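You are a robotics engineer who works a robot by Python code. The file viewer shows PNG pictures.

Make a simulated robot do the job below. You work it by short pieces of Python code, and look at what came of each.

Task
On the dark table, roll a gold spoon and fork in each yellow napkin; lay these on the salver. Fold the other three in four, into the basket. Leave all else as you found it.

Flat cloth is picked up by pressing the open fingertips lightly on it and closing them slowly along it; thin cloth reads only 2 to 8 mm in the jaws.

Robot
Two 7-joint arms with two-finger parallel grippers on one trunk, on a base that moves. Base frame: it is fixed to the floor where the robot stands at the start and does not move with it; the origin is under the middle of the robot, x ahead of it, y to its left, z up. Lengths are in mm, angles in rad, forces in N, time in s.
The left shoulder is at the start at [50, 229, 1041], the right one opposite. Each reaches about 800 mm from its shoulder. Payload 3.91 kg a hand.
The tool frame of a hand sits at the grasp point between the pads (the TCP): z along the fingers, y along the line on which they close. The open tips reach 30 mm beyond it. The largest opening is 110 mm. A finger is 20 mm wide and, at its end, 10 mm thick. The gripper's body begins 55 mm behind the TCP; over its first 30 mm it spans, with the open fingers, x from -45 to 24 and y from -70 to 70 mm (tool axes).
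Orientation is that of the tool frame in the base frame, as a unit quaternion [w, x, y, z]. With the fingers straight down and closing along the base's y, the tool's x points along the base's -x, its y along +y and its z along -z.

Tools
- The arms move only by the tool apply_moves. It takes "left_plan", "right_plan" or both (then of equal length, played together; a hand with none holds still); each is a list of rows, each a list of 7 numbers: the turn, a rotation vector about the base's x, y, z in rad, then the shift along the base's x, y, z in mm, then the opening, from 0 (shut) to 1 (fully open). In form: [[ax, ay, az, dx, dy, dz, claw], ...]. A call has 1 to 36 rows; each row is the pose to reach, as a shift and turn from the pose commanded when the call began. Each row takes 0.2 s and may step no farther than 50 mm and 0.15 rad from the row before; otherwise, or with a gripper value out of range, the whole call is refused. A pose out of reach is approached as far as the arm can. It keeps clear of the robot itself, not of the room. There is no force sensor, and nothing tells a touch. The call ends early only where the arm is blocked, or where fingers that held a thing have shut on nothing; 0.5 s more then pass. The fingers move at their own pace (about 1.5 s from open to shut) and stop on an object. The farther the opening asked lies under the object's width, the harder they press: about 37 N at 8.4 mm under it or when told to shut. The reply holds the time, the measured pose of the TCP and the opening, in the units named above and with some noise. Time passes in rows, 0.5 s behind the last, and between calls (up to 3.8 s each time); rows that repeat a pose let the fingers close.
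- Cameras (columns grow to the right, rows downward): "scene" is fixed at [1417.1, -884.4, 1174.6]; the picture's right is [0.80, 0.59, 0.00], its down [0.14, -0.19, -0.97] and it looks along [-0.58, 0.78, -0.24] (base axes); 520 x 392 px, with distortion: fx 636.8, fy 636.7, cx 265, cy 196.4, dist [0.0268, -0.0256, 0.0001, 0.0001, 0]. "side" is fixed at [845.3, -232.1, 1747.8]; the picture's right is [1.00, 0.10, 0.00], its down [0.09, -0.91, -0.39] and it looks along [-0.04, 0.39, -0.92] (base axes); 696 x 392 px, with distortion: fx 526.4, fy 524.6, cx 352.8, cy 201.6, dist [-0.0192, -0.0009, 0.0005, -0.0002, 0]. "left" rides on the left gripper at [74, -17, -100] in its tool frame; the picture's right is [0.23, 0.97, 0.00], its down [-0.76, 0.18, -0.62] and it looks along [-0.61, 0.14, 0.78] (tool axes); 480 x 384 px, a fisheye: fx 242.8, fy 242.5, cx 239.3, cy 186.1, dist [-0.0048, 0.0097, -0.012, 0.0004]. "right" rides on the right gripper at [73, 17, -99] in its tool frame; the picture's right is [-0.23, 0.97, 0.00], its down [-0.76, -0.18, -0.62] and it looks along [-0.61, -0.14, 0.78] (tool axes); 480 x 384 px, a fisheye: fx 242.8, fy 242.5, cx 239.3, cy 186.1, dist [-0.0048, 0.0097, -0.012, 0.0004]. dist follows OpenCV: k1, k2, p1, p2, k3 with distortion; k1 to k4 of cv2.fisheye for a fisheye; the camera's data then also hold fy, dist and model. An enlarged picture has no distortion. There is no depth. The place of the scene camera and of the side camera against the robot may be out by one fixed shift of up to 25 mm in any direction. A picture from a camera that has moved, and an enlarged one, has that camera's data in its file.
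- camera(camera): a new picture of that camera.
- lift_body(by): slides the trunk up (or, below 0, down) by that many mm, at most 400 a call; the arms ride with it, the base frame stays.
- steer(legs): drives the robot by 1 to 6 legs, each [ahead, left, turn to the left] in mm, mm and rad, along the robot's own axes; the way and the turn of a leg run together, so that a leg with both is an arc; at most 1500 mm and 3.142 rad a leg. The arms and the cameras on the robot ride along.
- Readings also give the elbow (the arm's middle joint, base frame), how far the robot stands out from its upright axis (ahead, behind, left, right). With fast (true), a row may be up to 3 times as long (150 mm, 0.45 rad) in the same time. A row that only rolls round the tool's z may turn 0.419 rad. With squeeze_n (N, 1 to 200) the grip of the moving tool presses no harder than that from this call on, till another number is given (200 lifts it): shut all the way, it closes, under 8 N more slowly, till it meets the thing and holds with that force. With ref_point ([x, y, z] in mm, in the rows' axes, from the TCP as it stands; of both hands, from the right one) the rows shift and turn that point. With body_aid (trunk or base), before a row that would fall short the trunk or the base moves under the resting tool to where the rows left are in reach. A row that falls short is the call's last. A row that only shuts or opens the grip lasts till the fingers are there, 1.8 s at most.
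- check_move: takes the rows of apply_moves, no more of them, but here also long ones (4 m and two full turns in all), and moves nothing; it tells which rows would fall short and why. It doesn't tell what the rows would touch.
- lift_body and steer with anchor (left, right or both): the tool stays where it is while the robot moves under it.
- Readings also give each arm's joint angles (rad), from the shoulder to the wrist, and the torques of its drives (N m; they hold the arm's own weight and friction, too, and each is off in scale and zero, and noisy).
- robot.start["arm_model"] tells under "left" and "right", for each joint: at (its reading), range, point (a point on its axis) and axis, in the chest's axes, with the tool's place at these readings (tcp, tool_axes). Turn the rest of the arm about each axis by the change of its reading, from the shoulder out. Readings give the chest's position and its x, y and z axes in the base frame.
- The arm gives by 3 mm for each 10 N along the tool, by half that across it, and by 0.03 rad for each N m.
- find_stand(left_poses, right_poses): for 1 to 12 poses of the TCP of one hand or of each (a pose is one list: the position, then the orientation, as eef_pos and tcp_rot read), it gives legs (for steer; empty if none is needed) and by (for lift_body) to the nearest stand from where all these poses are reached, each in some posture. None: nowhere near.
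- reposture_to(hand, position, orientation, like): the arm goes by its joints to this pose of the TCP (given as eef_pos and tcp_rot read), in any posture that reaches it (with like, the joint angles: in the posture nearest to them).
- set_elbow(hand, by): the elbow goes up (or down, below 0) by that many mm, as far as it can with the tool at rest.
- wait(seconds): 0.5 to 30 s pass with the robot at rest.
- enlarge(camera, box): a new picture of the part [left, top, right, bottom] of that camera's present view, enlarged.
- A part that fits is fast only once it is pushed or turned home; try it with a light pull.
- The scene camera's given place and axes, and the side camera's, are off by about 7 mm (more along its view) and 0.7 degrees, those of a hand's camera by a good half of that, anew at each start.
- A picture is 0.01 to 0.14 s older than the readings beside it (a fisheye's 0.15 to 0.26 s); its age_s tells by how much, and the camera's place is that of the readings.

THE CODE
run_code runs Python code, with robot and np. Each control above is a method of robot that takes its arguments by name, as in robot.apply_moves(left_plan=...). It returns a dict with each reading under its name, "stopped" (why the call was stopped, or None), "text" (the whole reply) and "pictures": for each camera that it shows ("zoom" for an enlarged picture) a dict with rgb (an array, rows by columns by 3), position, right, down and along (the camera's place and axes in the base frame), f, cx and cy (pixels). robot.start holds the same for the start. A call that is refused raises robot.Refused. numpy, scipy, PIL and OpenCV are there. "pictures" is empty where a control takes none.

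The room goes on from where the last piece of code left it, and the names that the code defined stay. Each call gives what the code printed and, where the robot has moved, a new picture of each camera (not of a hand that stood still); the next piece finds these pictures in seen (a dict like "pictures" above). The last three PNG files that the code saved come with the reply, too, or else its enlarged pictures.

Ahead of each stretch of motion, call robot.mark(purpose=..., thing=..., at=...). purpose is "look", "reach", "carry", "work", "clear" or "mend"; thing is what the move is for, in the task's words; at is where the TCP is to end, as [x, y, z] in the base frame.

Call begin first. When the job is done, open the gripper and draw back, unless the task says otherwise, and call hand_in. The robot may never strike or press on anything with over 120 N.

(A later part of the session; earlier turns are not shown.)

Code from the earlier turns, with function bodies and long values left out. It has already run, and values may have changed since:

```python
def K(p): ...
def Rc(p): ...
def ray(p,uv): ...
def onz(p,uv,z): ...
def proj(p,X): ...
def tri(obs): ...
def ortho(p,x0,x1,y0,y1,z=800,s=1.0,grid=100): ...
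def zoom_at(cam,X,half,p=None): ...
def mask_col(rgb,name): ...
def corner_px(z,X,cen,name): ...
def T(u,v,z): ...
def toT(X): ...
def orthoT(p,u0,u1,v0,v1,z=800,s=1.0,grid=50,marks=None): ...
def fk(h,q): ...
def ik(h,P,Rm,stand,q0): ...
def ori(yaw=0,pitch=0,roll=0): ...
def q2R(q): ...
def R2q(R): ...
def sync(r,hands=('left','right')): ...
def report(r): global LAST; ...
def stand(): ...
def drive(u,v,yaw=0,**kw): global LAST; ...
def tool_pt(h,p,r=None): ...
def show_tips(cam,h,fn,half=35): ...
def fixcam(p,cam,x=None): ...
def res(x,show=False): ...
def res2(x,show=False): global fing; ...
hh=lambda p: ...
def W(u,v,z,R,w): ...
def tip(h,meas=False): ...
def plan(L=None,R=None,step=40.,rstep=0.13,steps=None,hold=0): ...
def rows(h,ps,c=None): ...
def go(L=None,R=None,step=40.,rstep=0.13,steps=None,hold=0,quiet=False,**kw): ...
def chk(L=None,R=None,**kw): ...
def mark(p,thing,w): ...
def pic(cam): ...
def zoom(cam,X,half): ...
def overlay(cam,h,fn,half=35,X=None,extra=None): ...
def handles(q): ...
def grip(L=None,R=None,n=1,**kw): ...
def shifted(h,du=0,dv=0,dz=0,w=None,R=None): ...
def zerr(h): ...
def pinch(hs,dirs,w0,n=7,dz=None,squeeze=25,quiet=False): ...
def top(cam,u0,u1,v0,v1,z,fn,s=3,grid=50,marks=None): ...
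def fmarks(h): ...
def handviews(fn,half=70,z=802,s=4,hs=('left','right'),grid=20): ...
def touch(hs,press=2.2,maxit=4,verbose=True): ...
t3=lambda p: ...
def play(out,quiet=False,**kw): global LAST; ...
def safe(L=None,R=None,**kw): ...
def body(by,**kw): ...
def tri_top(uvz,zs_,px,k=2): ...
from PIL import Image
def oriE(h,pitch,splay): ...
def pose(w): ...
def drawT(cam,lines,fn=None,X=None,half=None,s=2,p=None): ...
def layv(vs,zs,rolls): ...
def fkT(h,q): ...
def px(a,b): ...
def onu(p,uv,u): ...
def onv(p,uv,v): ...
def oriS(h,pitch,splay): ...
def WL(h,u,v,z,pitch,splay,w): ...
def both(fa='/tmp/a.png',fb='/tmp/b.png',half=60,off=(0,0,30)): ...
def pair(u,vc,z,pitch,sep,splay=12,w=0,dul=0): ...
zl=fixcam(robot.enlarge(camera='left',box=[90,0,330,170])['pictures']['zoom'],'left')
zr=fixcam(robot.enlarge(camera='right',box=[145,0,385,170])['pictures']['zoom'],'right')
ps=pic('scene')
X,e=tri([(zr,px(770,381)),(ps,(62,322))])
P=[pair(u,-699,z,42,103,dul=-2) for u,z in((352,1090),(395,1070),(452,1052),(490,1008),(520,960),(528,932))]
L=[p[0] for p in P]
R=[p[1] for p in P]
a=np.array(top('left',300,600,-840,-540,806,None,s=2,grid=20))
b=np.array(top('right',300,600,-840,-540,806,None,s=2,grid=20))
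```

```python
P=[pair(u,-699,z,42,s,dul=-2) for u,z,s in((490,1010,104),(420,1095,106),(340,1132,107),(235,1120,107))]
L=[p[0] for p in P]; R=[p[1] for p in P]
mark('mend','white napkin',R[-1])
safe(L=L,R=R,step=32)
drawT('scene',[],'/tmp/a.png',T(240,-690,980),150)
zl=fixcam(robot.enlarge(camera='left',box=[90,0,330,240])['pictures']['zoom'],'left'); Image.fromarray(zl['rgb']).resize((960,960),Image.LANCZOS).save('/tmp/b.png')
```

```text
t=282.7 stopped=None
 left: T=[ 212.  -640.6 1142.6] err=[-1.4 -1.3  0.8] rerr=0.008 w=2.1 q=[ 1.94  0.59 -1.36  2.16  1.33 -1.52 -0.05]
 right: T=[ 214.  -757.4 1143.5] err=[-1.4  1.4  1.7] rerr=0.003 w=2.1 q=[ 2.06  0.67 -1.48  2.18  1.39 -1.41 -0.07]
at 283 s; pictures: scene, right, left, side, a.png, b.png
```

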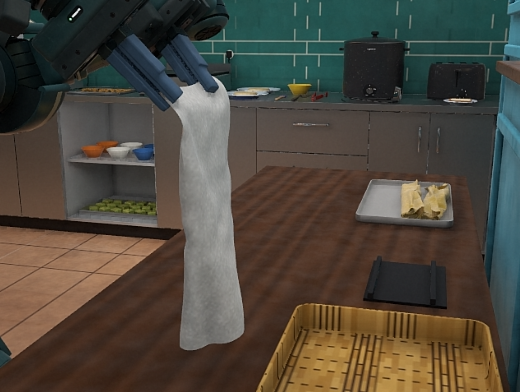

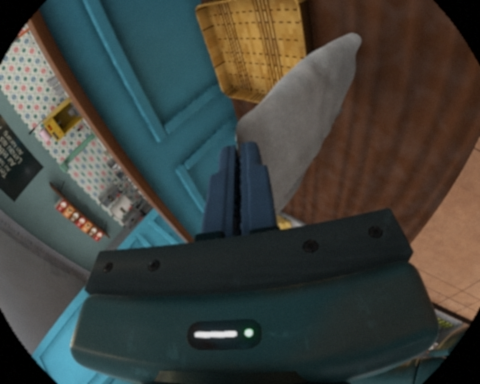

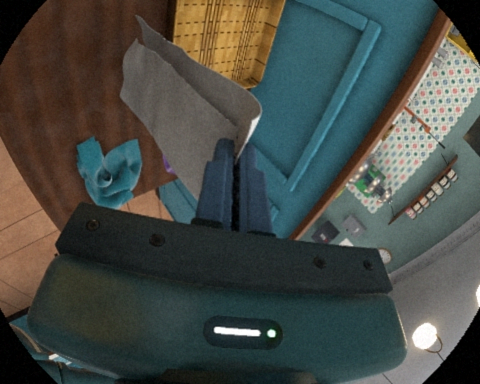

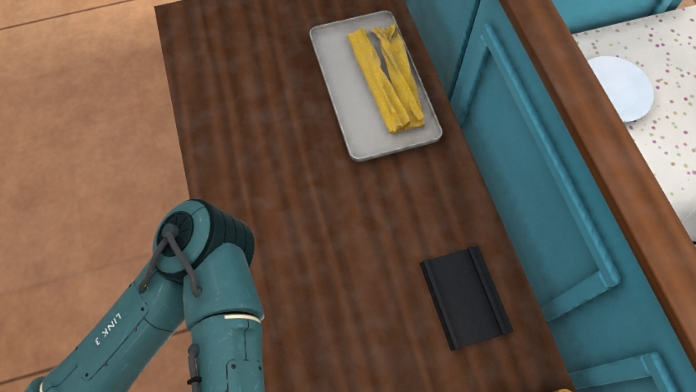

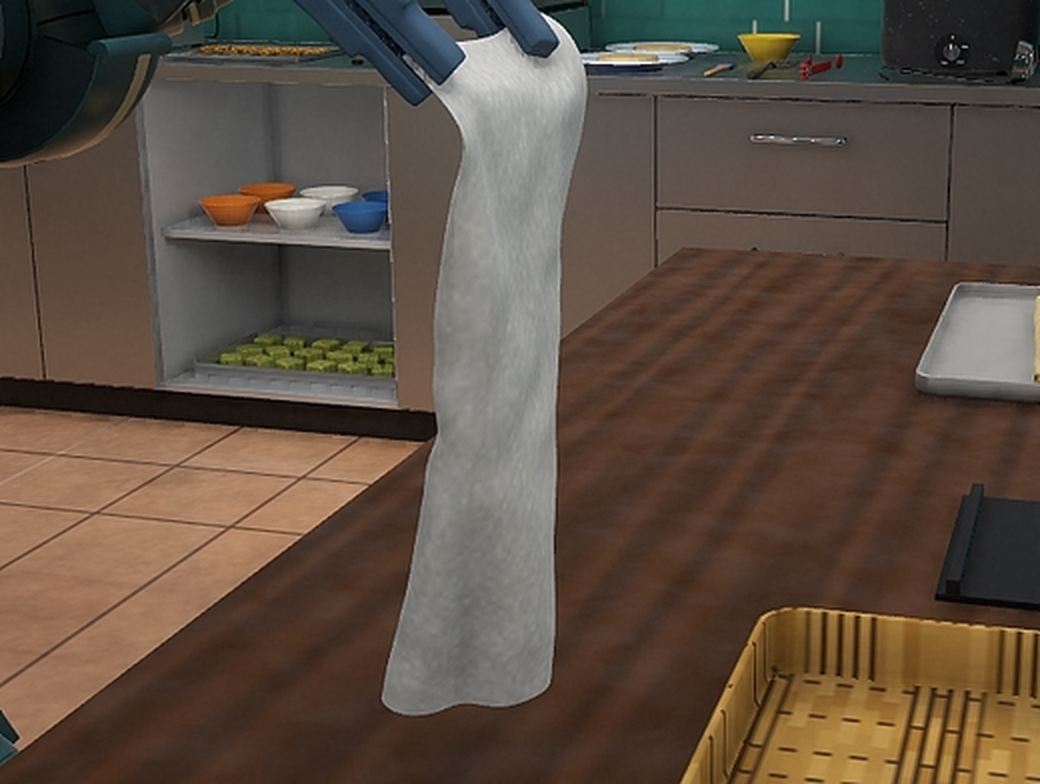

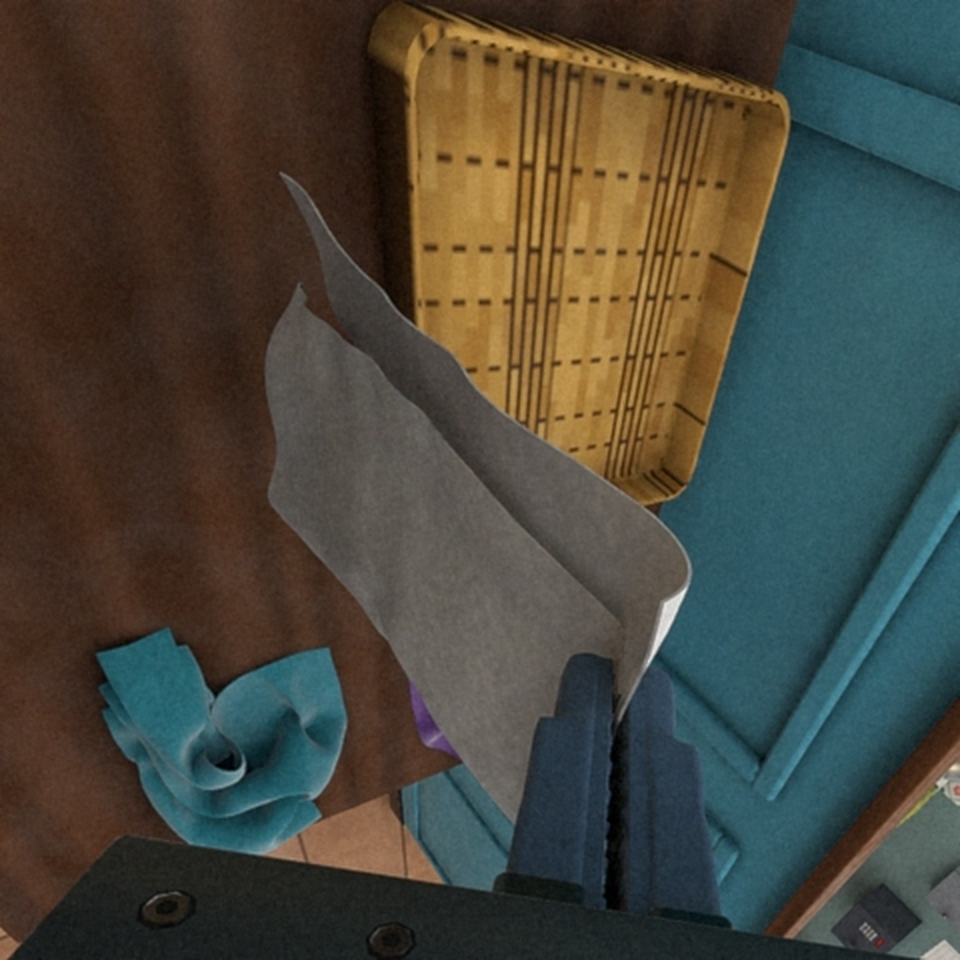

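```python
P=[pair(u,-699,z,42,106,dul=-2) for u,z in((232,1085),(262,1058),(310,1025),(375,1000),(450,992),(515,986),(545,978),(536,950),(528,932))]
L=[p[0] for p in P]; R=[p[1] for p in P]
mark('work','white napkin',R[-1])
safe(L=L,R=R,step=22)
drawT('scene',[],'/tmp/a.png',T(470,-690,850),130)
a=np.array(top('left',300,600,-840,-540,806,None,s=2,grid=20)); b=np.array(top('right',300,600,-840,-540,806,None,s=2,grid=20)); Image.fromarray(np.hstack([a,b])).save('/tmp/c.png')
```

```text
t=288.0 stopped=None
 left: T=[ 505.1 -639.8  954.9] err=[-1.2  0.   1.1] rerr=0.005 w=2.1 q=[ 1.52  0.22 -1.59  0.98  1.15 -0.86 -0.74]
 right: T=[ 507.5 -758.3  954.6] err=[-0.8 -0.   0.8] rerr=0.003 w=2.1 q=[ 1.57  0.27 -1.69  1.    1.23 -0.8  -0.74]
at 288 s; pictures: scene, right, left, side, a.png, c.png
```

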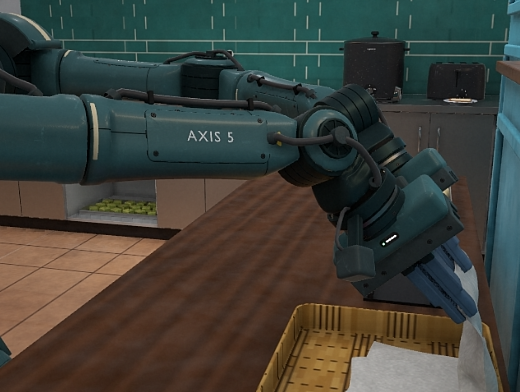

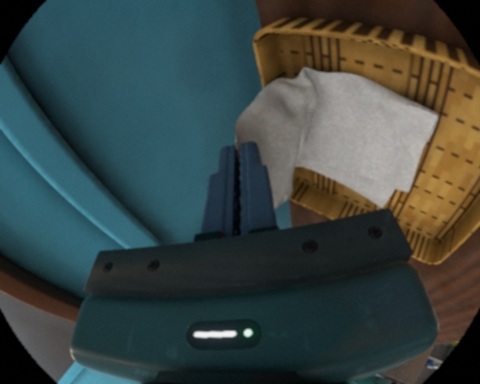

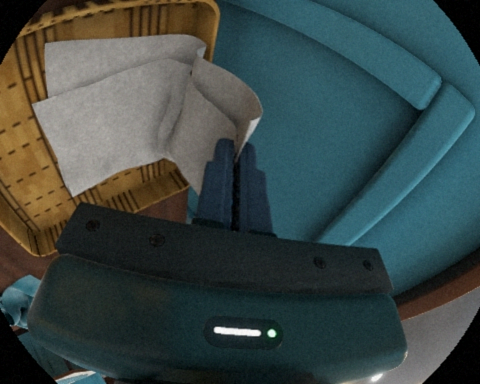

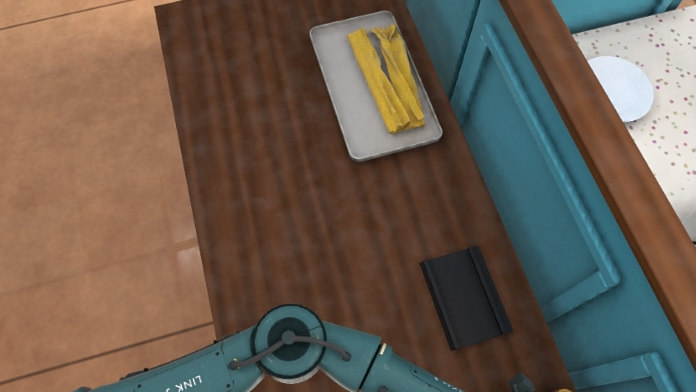

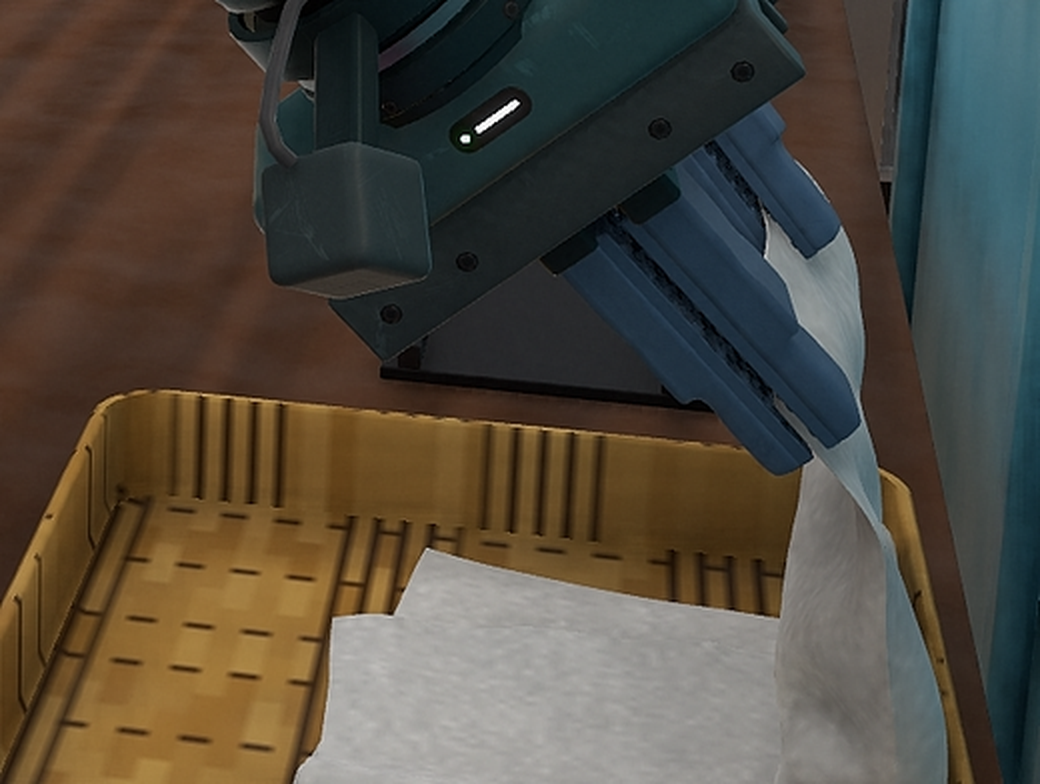

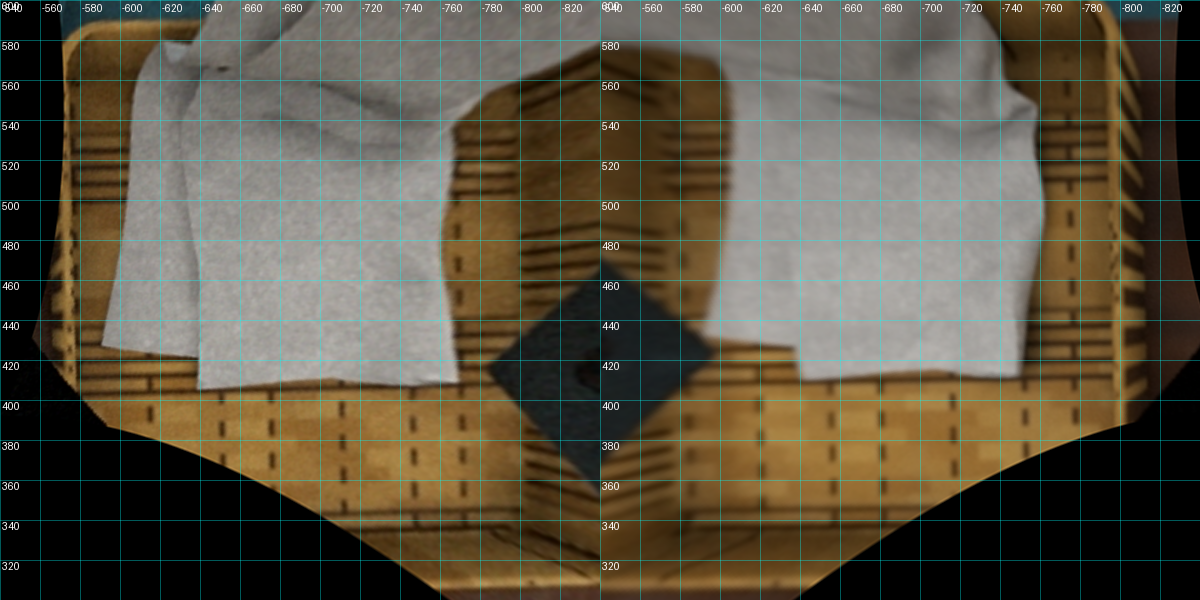

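```python
P=[pair(u,-699,z,p,106,dul=-2) for u,z,p in((520,1010,42),(515,1088,42),(470,1045,42),(400,968,44),(335,895,48),(285,848,52))]
L=[p[0] for p in P]; R=[p[1] for p in P]
mark('mend','white napkin',W(-2,-752,803,oriS('right',70,12),0))
safe(L=L,R=R,step=32,quiet=True)
drive(-455,-688)
print(tip('left'),tip('right'))
a=np.array(top('left',-40,360,-850,-530,802,None,s=2,grid=20)); b=np.array(top('right',-40,360,-850,-530,802,None,s=2,grid=20)); Image.fromarray(np.hstack([a,b])).save('/tmp/c.png')
drawT('scene',[],'/tmp/a.png',T(170,-690,820),150)
```

```text
t=294.0 stopped=None
 left: T=[  12.9 -641.7  866.9] err=[0. 0. 0.] rerr=0.000 w=2.1 q=[ 1.31  0.57 -1.81  2.11  0.23 -1.26  0.19]
 right: T=[  14.7 -759.3  867.5] err=[0. 0. 0.] rerr=0.000 w=2.1 q=[ 1.4   0.62 -1.91  2.13  0.23 -1.2   0.25]
stand (array([-455.84, -687.66]), np.float64(-0.13486847561006235))
[  35.92 -648.12  848.81] [  37.75 -753.06  849.35]
at 294 s; pictures: scene, right, left, side, c.png, a.png
```

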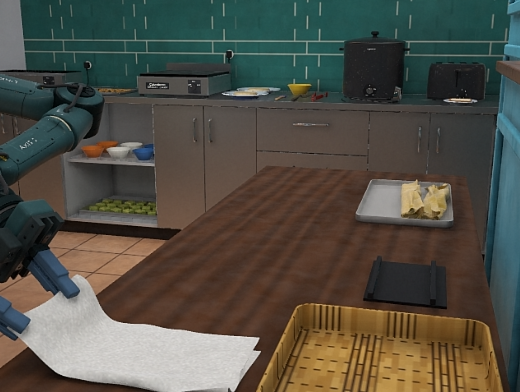

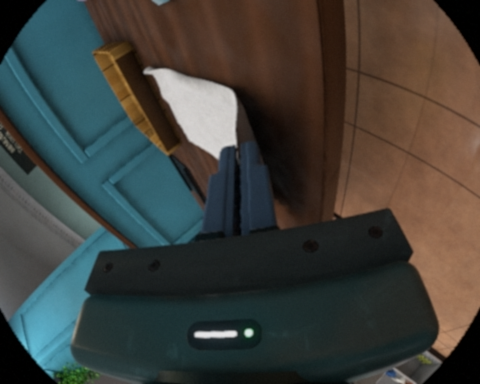

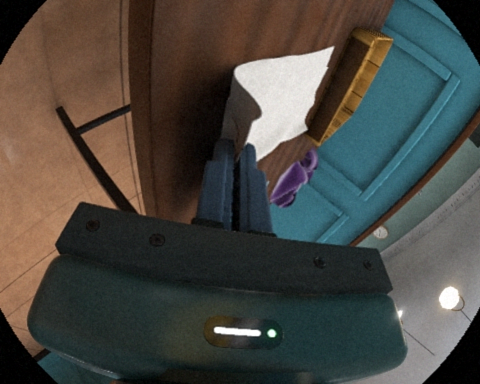

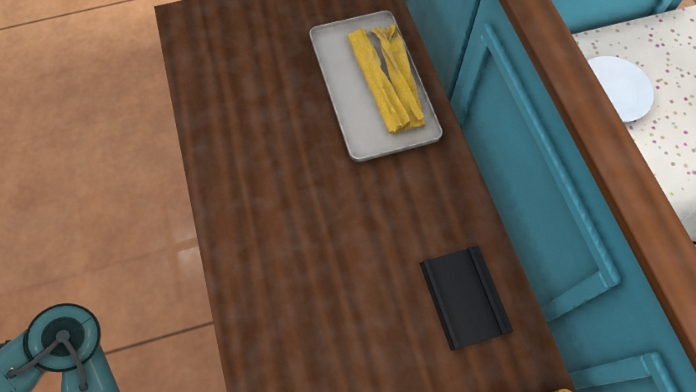

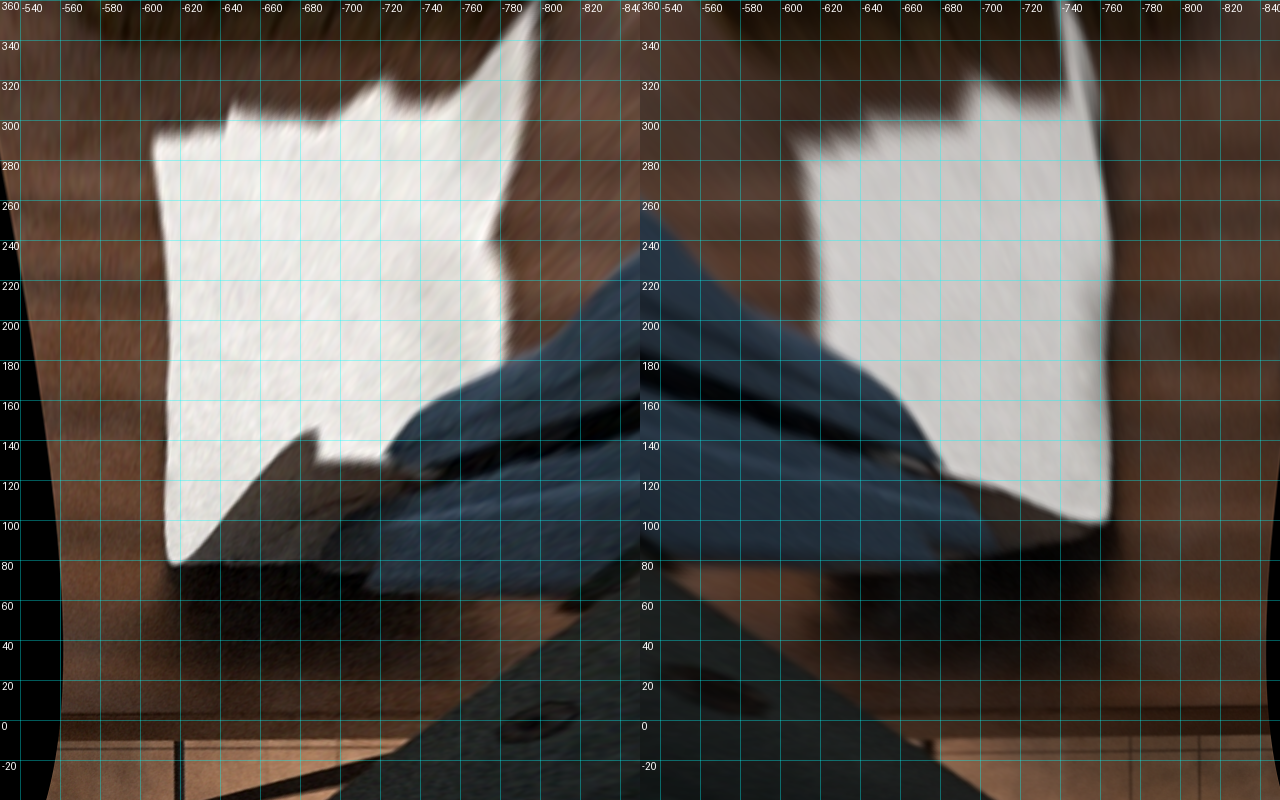

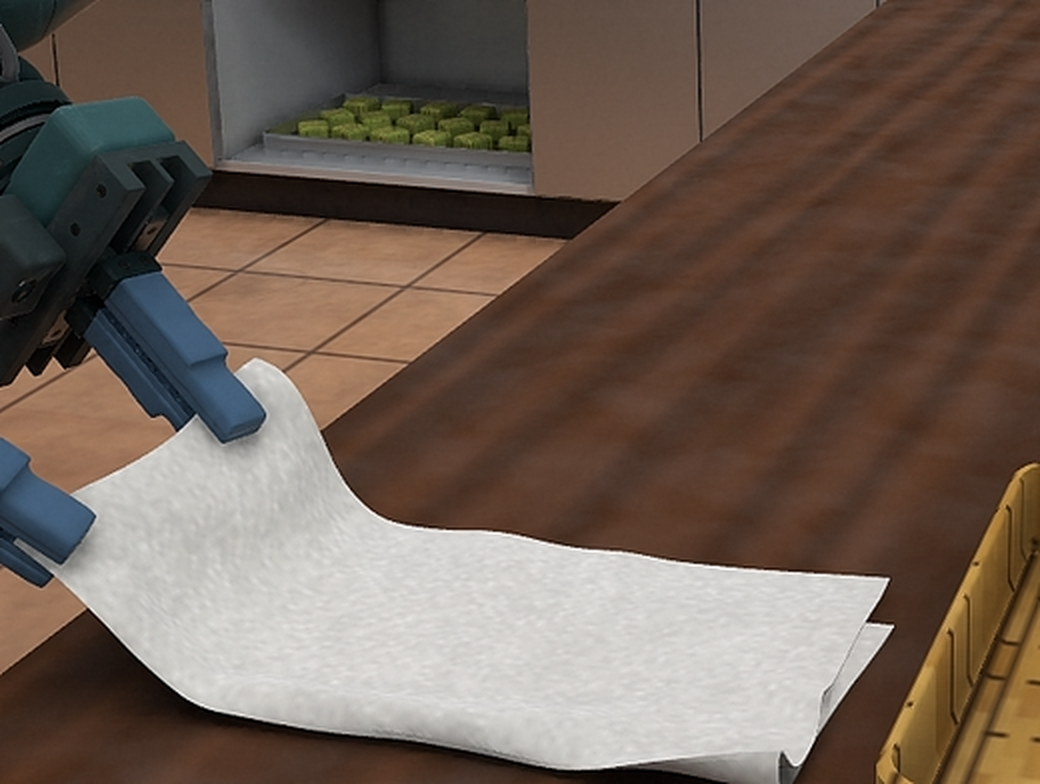

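```python
P=[pair(u,-700,z,p,106,dul=-1) for u,z,p in((14,826,58),(-3,805,64))]
L=[p[0] for p in P]; R=[p[1] for p in P]
mark('mend','white napkin',R[-1])
safe(L=L,R=R,step=16,quiet=True)
P=[pair(-6,-700,806,64,106,w=22,dul=-1),pair(-38,-700,820,62,110,w=30),pair(-45,-700,850,56,120,w=24)]
safe(L=[p[0] for p in P],R=[p[1] for p in P],steps=[12,20,25])
zl=zoom('left',T(0,-660,800),70); zr=zoom('right',T(0,-720,800),70)
for z,f in((zl,'a'),(zr,'b')): Image.fromarray(z['rgb']).resize((z['rgb'].shape[1]*2,z['rgb'].shape[0]*2),Image.LANCZOS).save(f'/tmp/{f}.png')
top('scene',-40,340,-820,-560,802,'/tmp/c.png',s=2.5,grid=20)
```

```text
t=298.0 stopped=None
 left: T=[ -68.6 -633.6  866.2] err=[ 0.7  0.1 -0.2] rerr=0.004 w=24.0 q=[ 1.18  0.59 -1.87  2.35 -0.02 -1.52  0.25]
 right: T=[ -68.4 -765.5  865.6] err=[ 1.   0.7 -0.8] rerr=0.003 w=23.8 q=[ 1.26  0.65 -1.96  2.38 -0.02 -1.48  0.31]
at 298 s; pictures: scene, right, left, side, a.png, b.png, c.png
```

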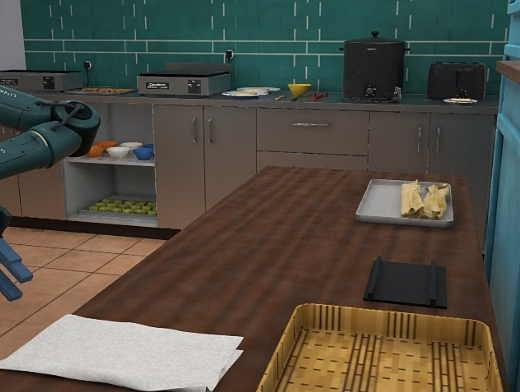

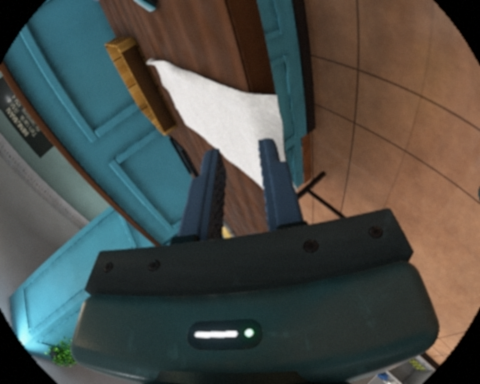

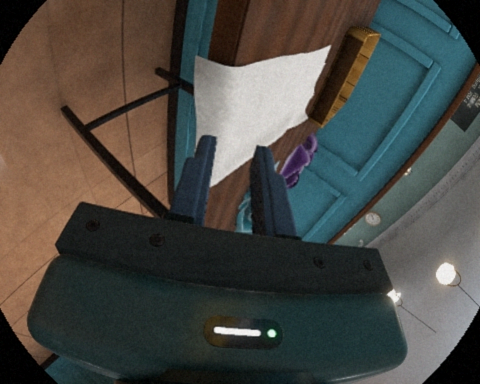

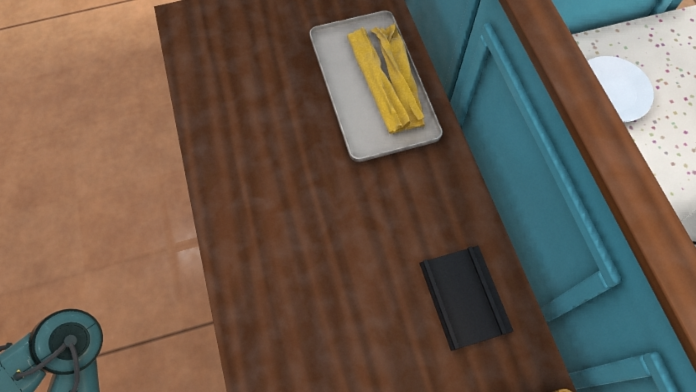

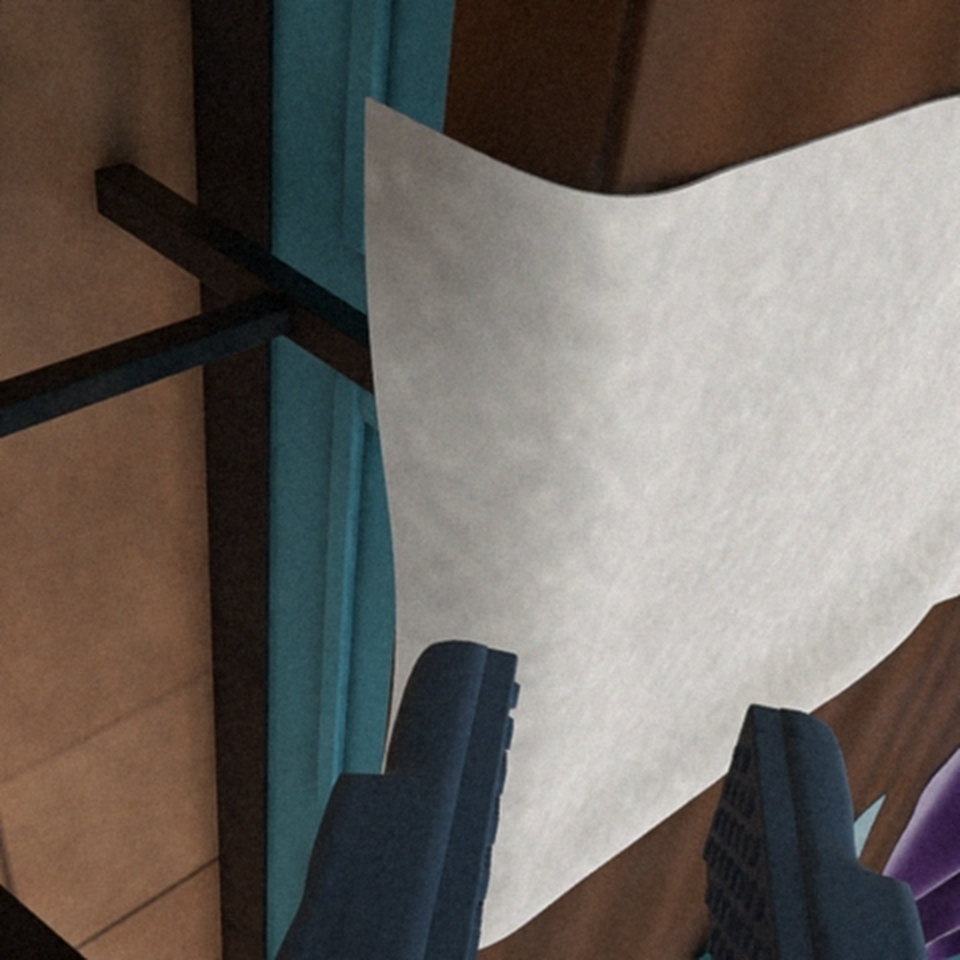

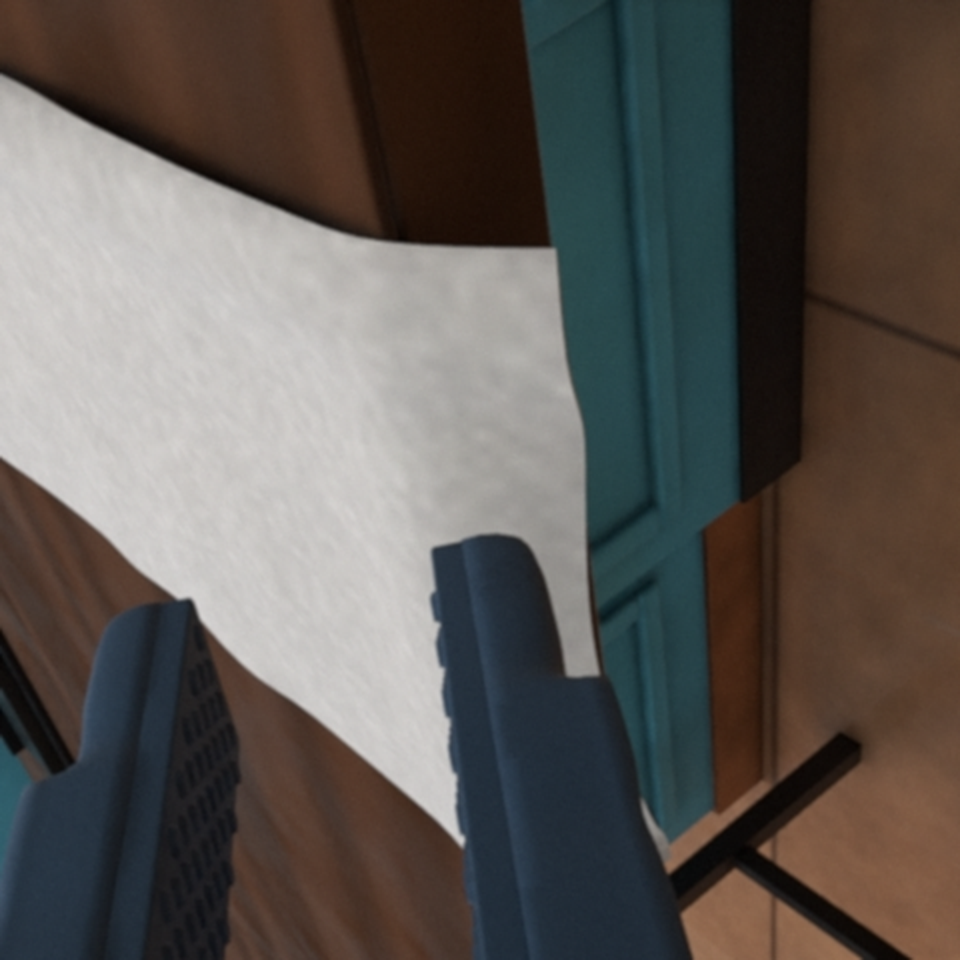

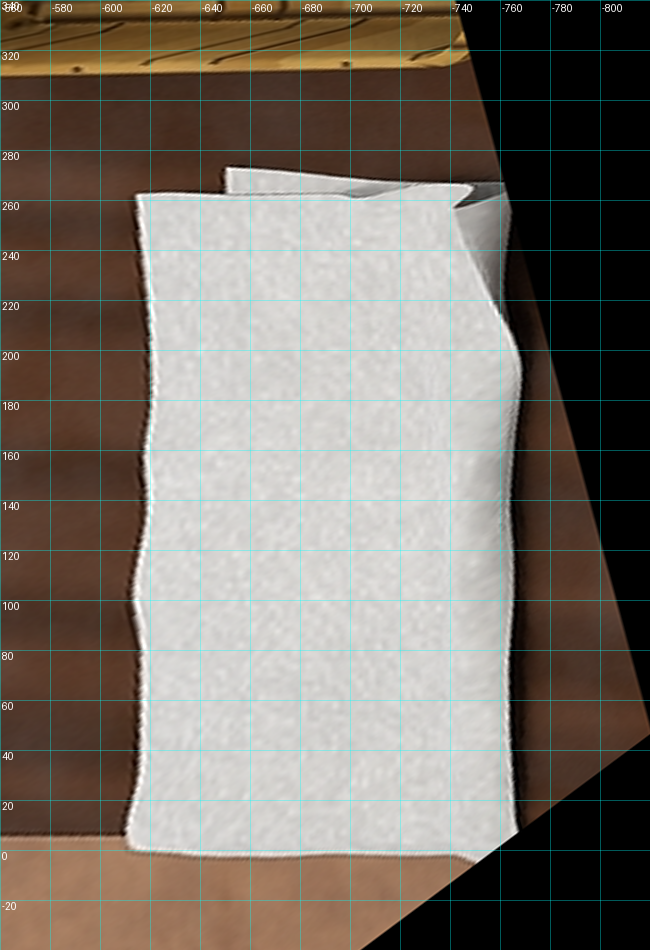

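```python
RL=oriS('left',22,18); RR=oriS('right',36,28)
L=[W(20,-665,845,oriS('left',36,15),6),W(55,-698,826,RL,0),W(55,-698,810,RL,0)]
R=[W(110,-752,862,oriS('right',44,22),6),W(222,-702,830,RR,0),W(225,-700,814,RR,0)]
mark('mend','white napkin',R[-1])
safe(L=L,R=R,steps=[40,36,12])
touch(['left','right'],press=1.8,maxit=6)
print(tip('left'),tip('right'))
top('scene',-40,340,-820,-560,802,'/tmp/c.png',s=2.5,grid=20)
```

```text
t=300.2 stopped=None
 left: T=[  45.1 -688.9  836.7] err=[ 0.8 -0.2  0.2] rerr=0.007 w=0.0 q=[ 1.32  0.43 -1.64  1.69  1.01 -1.02 -0.24]
 right: T=[ 210.6 -713.5  838.1] err=[1.2 0.5 2.7] rerr=0.008 w=0.0 q=[ 1.45  0.26 -1.92  1.03  1.61 -0.4  -0.92]
zerr {'left': 0.2, 'right': 2.7} {'left': 810.2, 'right': 816.7}
zerr {'left': 2.3, 'right': 1.9} {'left': 810.0, 'right': 816.8}
[  55.  -698.   807.7] [ 225.   -700.    814.87]
at 301 s; pictures: scene, right, left, side, c.png
```

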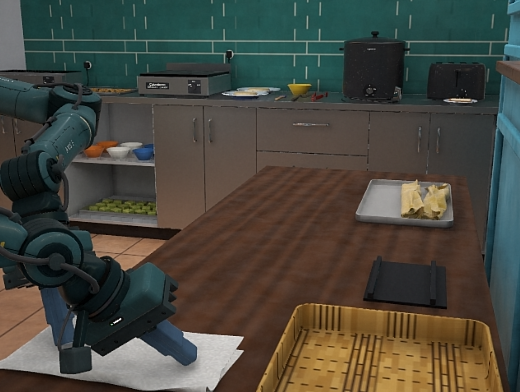

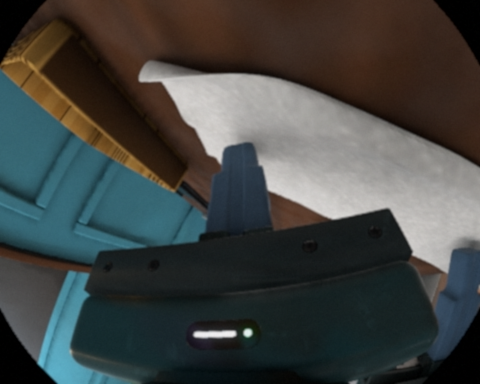

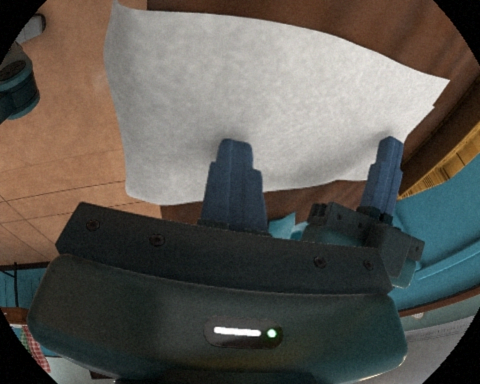

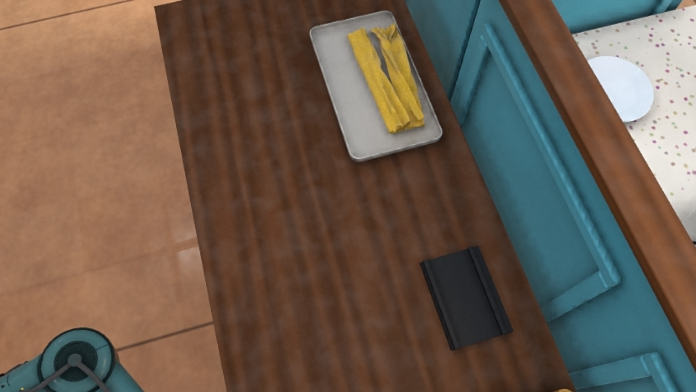

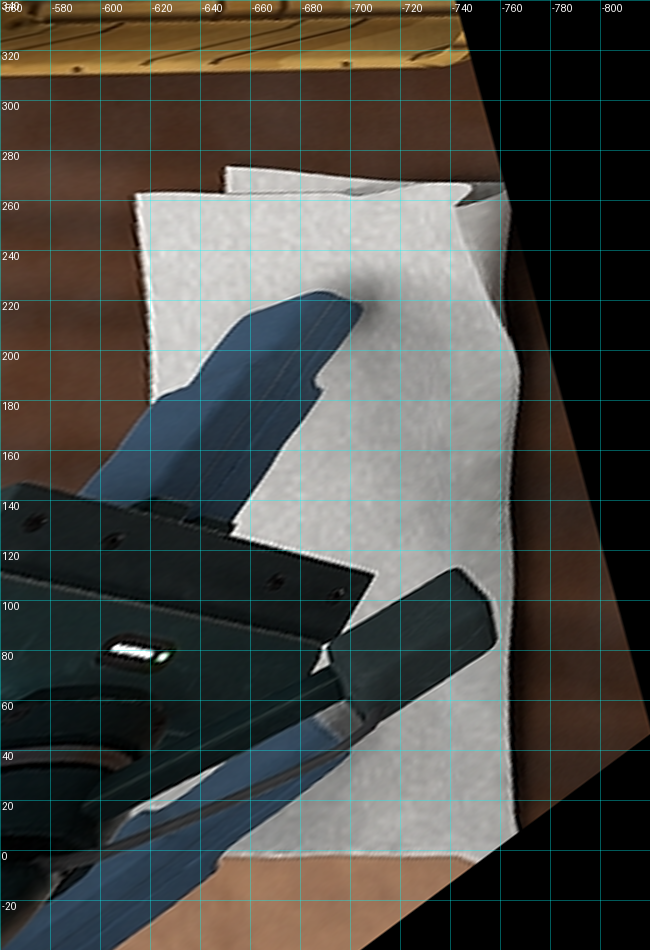

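```python
L=[shifted('left',du=3,dv=-24)]; R=[shifted('right',du=3,dv=-34)]
mark('mend','white napkin',R[-1])
safe(L=L,R=R,step=7)
top('scene',-40,340,-820,-560,802,'/tmp/c.png',s=2.5,grid=20)
top('left',-60,320,-820,-560,802,'/tmp/a.png',s=2.5,grid=20)
top('right',-60,320,-840,-580,802,'/tmp/b.png',s=2.5,grid=20)
```

```text
t=302.1 stopped=None
 left: T=[  48.  -712.   836.4] err=[0.7 0.7 2.2] rerr=0.007 w=0.0 q=[ 1.31  0.35 -1.64  1.64  1.   -1.04 -0.22]
 right: T=[ 213.7 -746.6  838.1] err=[1.2 1.5 1.8] rerr=0.008 w=0.0 q=[ 1.45  0.34 -1.91  1.06  1.69 -0.4  -1.04]
at 302 s; pictures: scene, right, left, side, c.png, a.png, b.png
```

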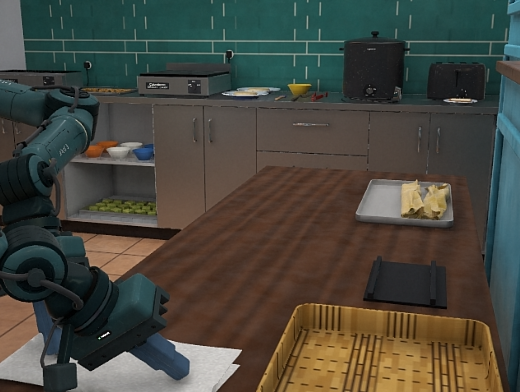

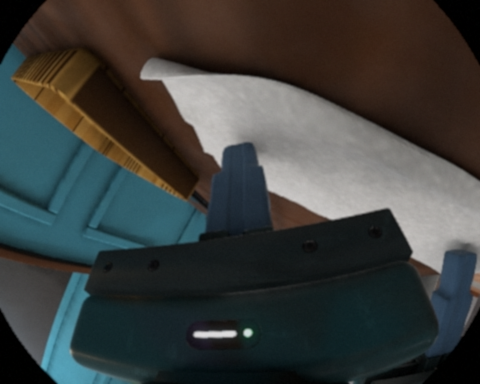

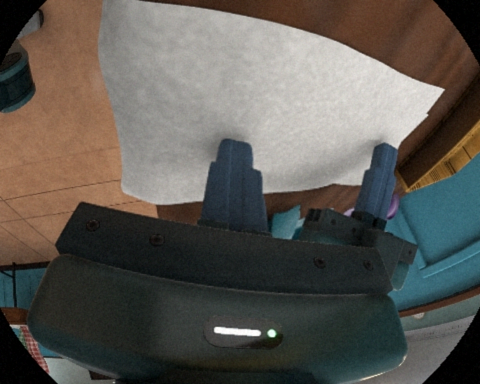

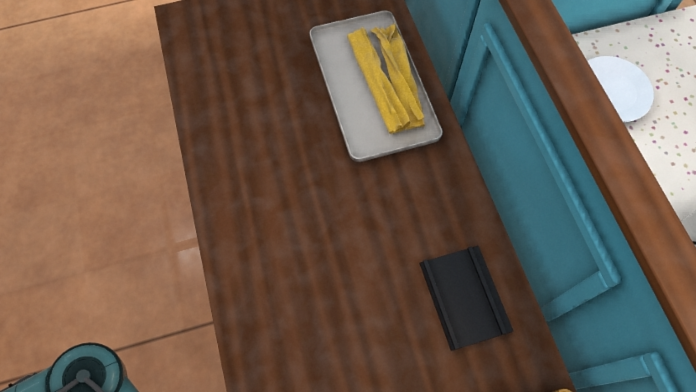

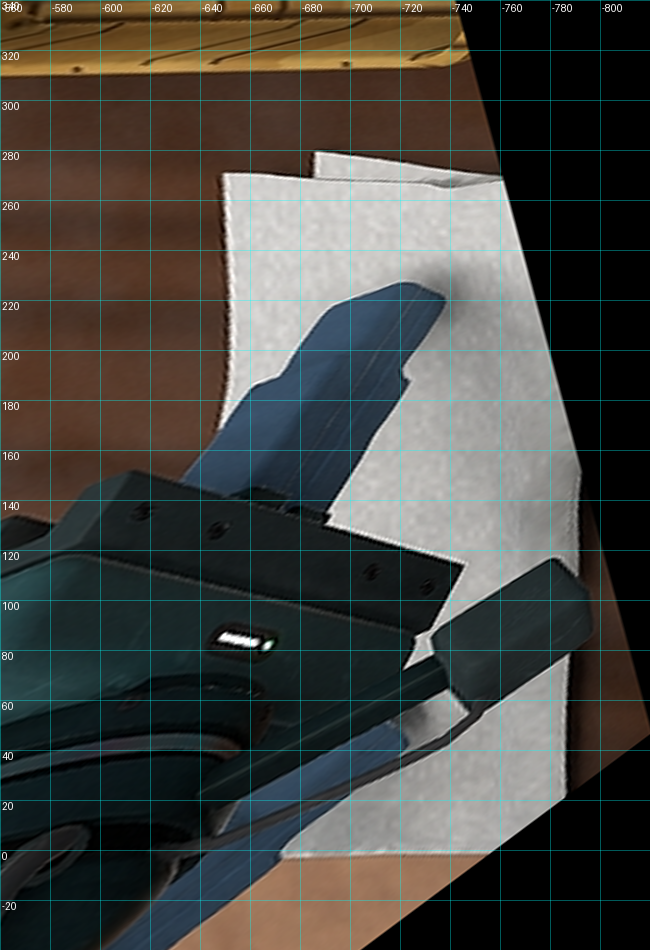

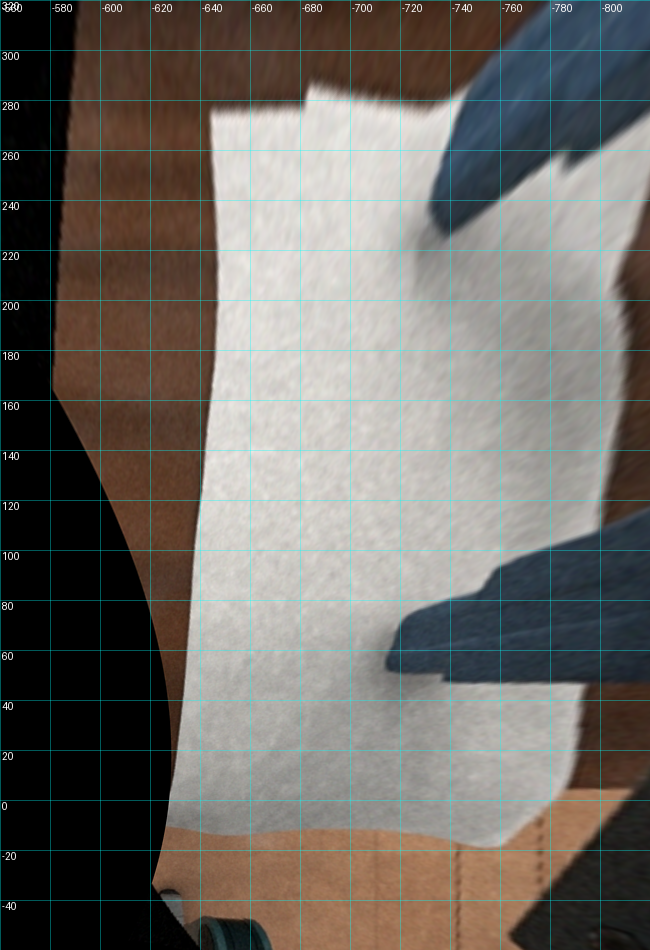

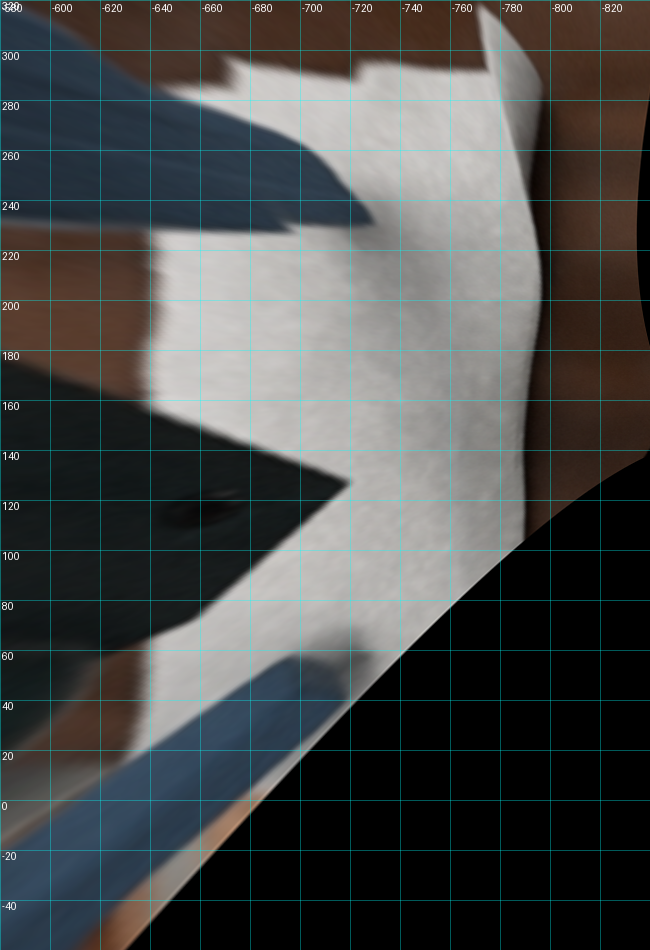

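```python
L=[shifted('left',dz=22,w=8),W(-10,-640,850,oriS('left',45,20),30),W(-50,-560,815,oriS('left',64,22),44)]
R=[shifted('right',dz=26,w=8),W(90,-735,862,oriS('right',48,20),30),W(-42,-660,812,oriS('right',68,14),50)]
mark('mend','white napkin',R[-1])
safe(L=L,R=R,steps=[18,40,34])
zl=zoom('left',T(0,-660,795),65); zr=zoom('right',T(0,-680,795),90)
def sv(z,f): Image.fromarray(z['rgb']).resize((z['rgb'].shape[1]*2,z['rgb'].shape[0]*2),Image.LANCZOS).save(f'/tmp/{f}.png')
sv(zl,'a'); sv(zr,'b'); top('scene',-40,340,-820,-560,802,'/tmp/c.png',s=2.5,grid=20)
```

```text
t=305.0 stopped=None
 left: T=[ -74.  -548.3  827. ] err=[ 1.   0.4 -0.2] rerr=0.007 w=44.5 q=[ 0.94  1.05 -1.87  2.33 -0.56 -0.99  0.31]
 right: T=[ -67.9 -666.8  822. ] err=[ 1.1  0.4 -0.9] rerr=0.005 w=50.1 q=[ 1.13  0.25 -2.06  2.05 -0.28 -1.62  0.42]
at 305 s; pictures: scene, right, left, side, a.png, b.png, c.png
```

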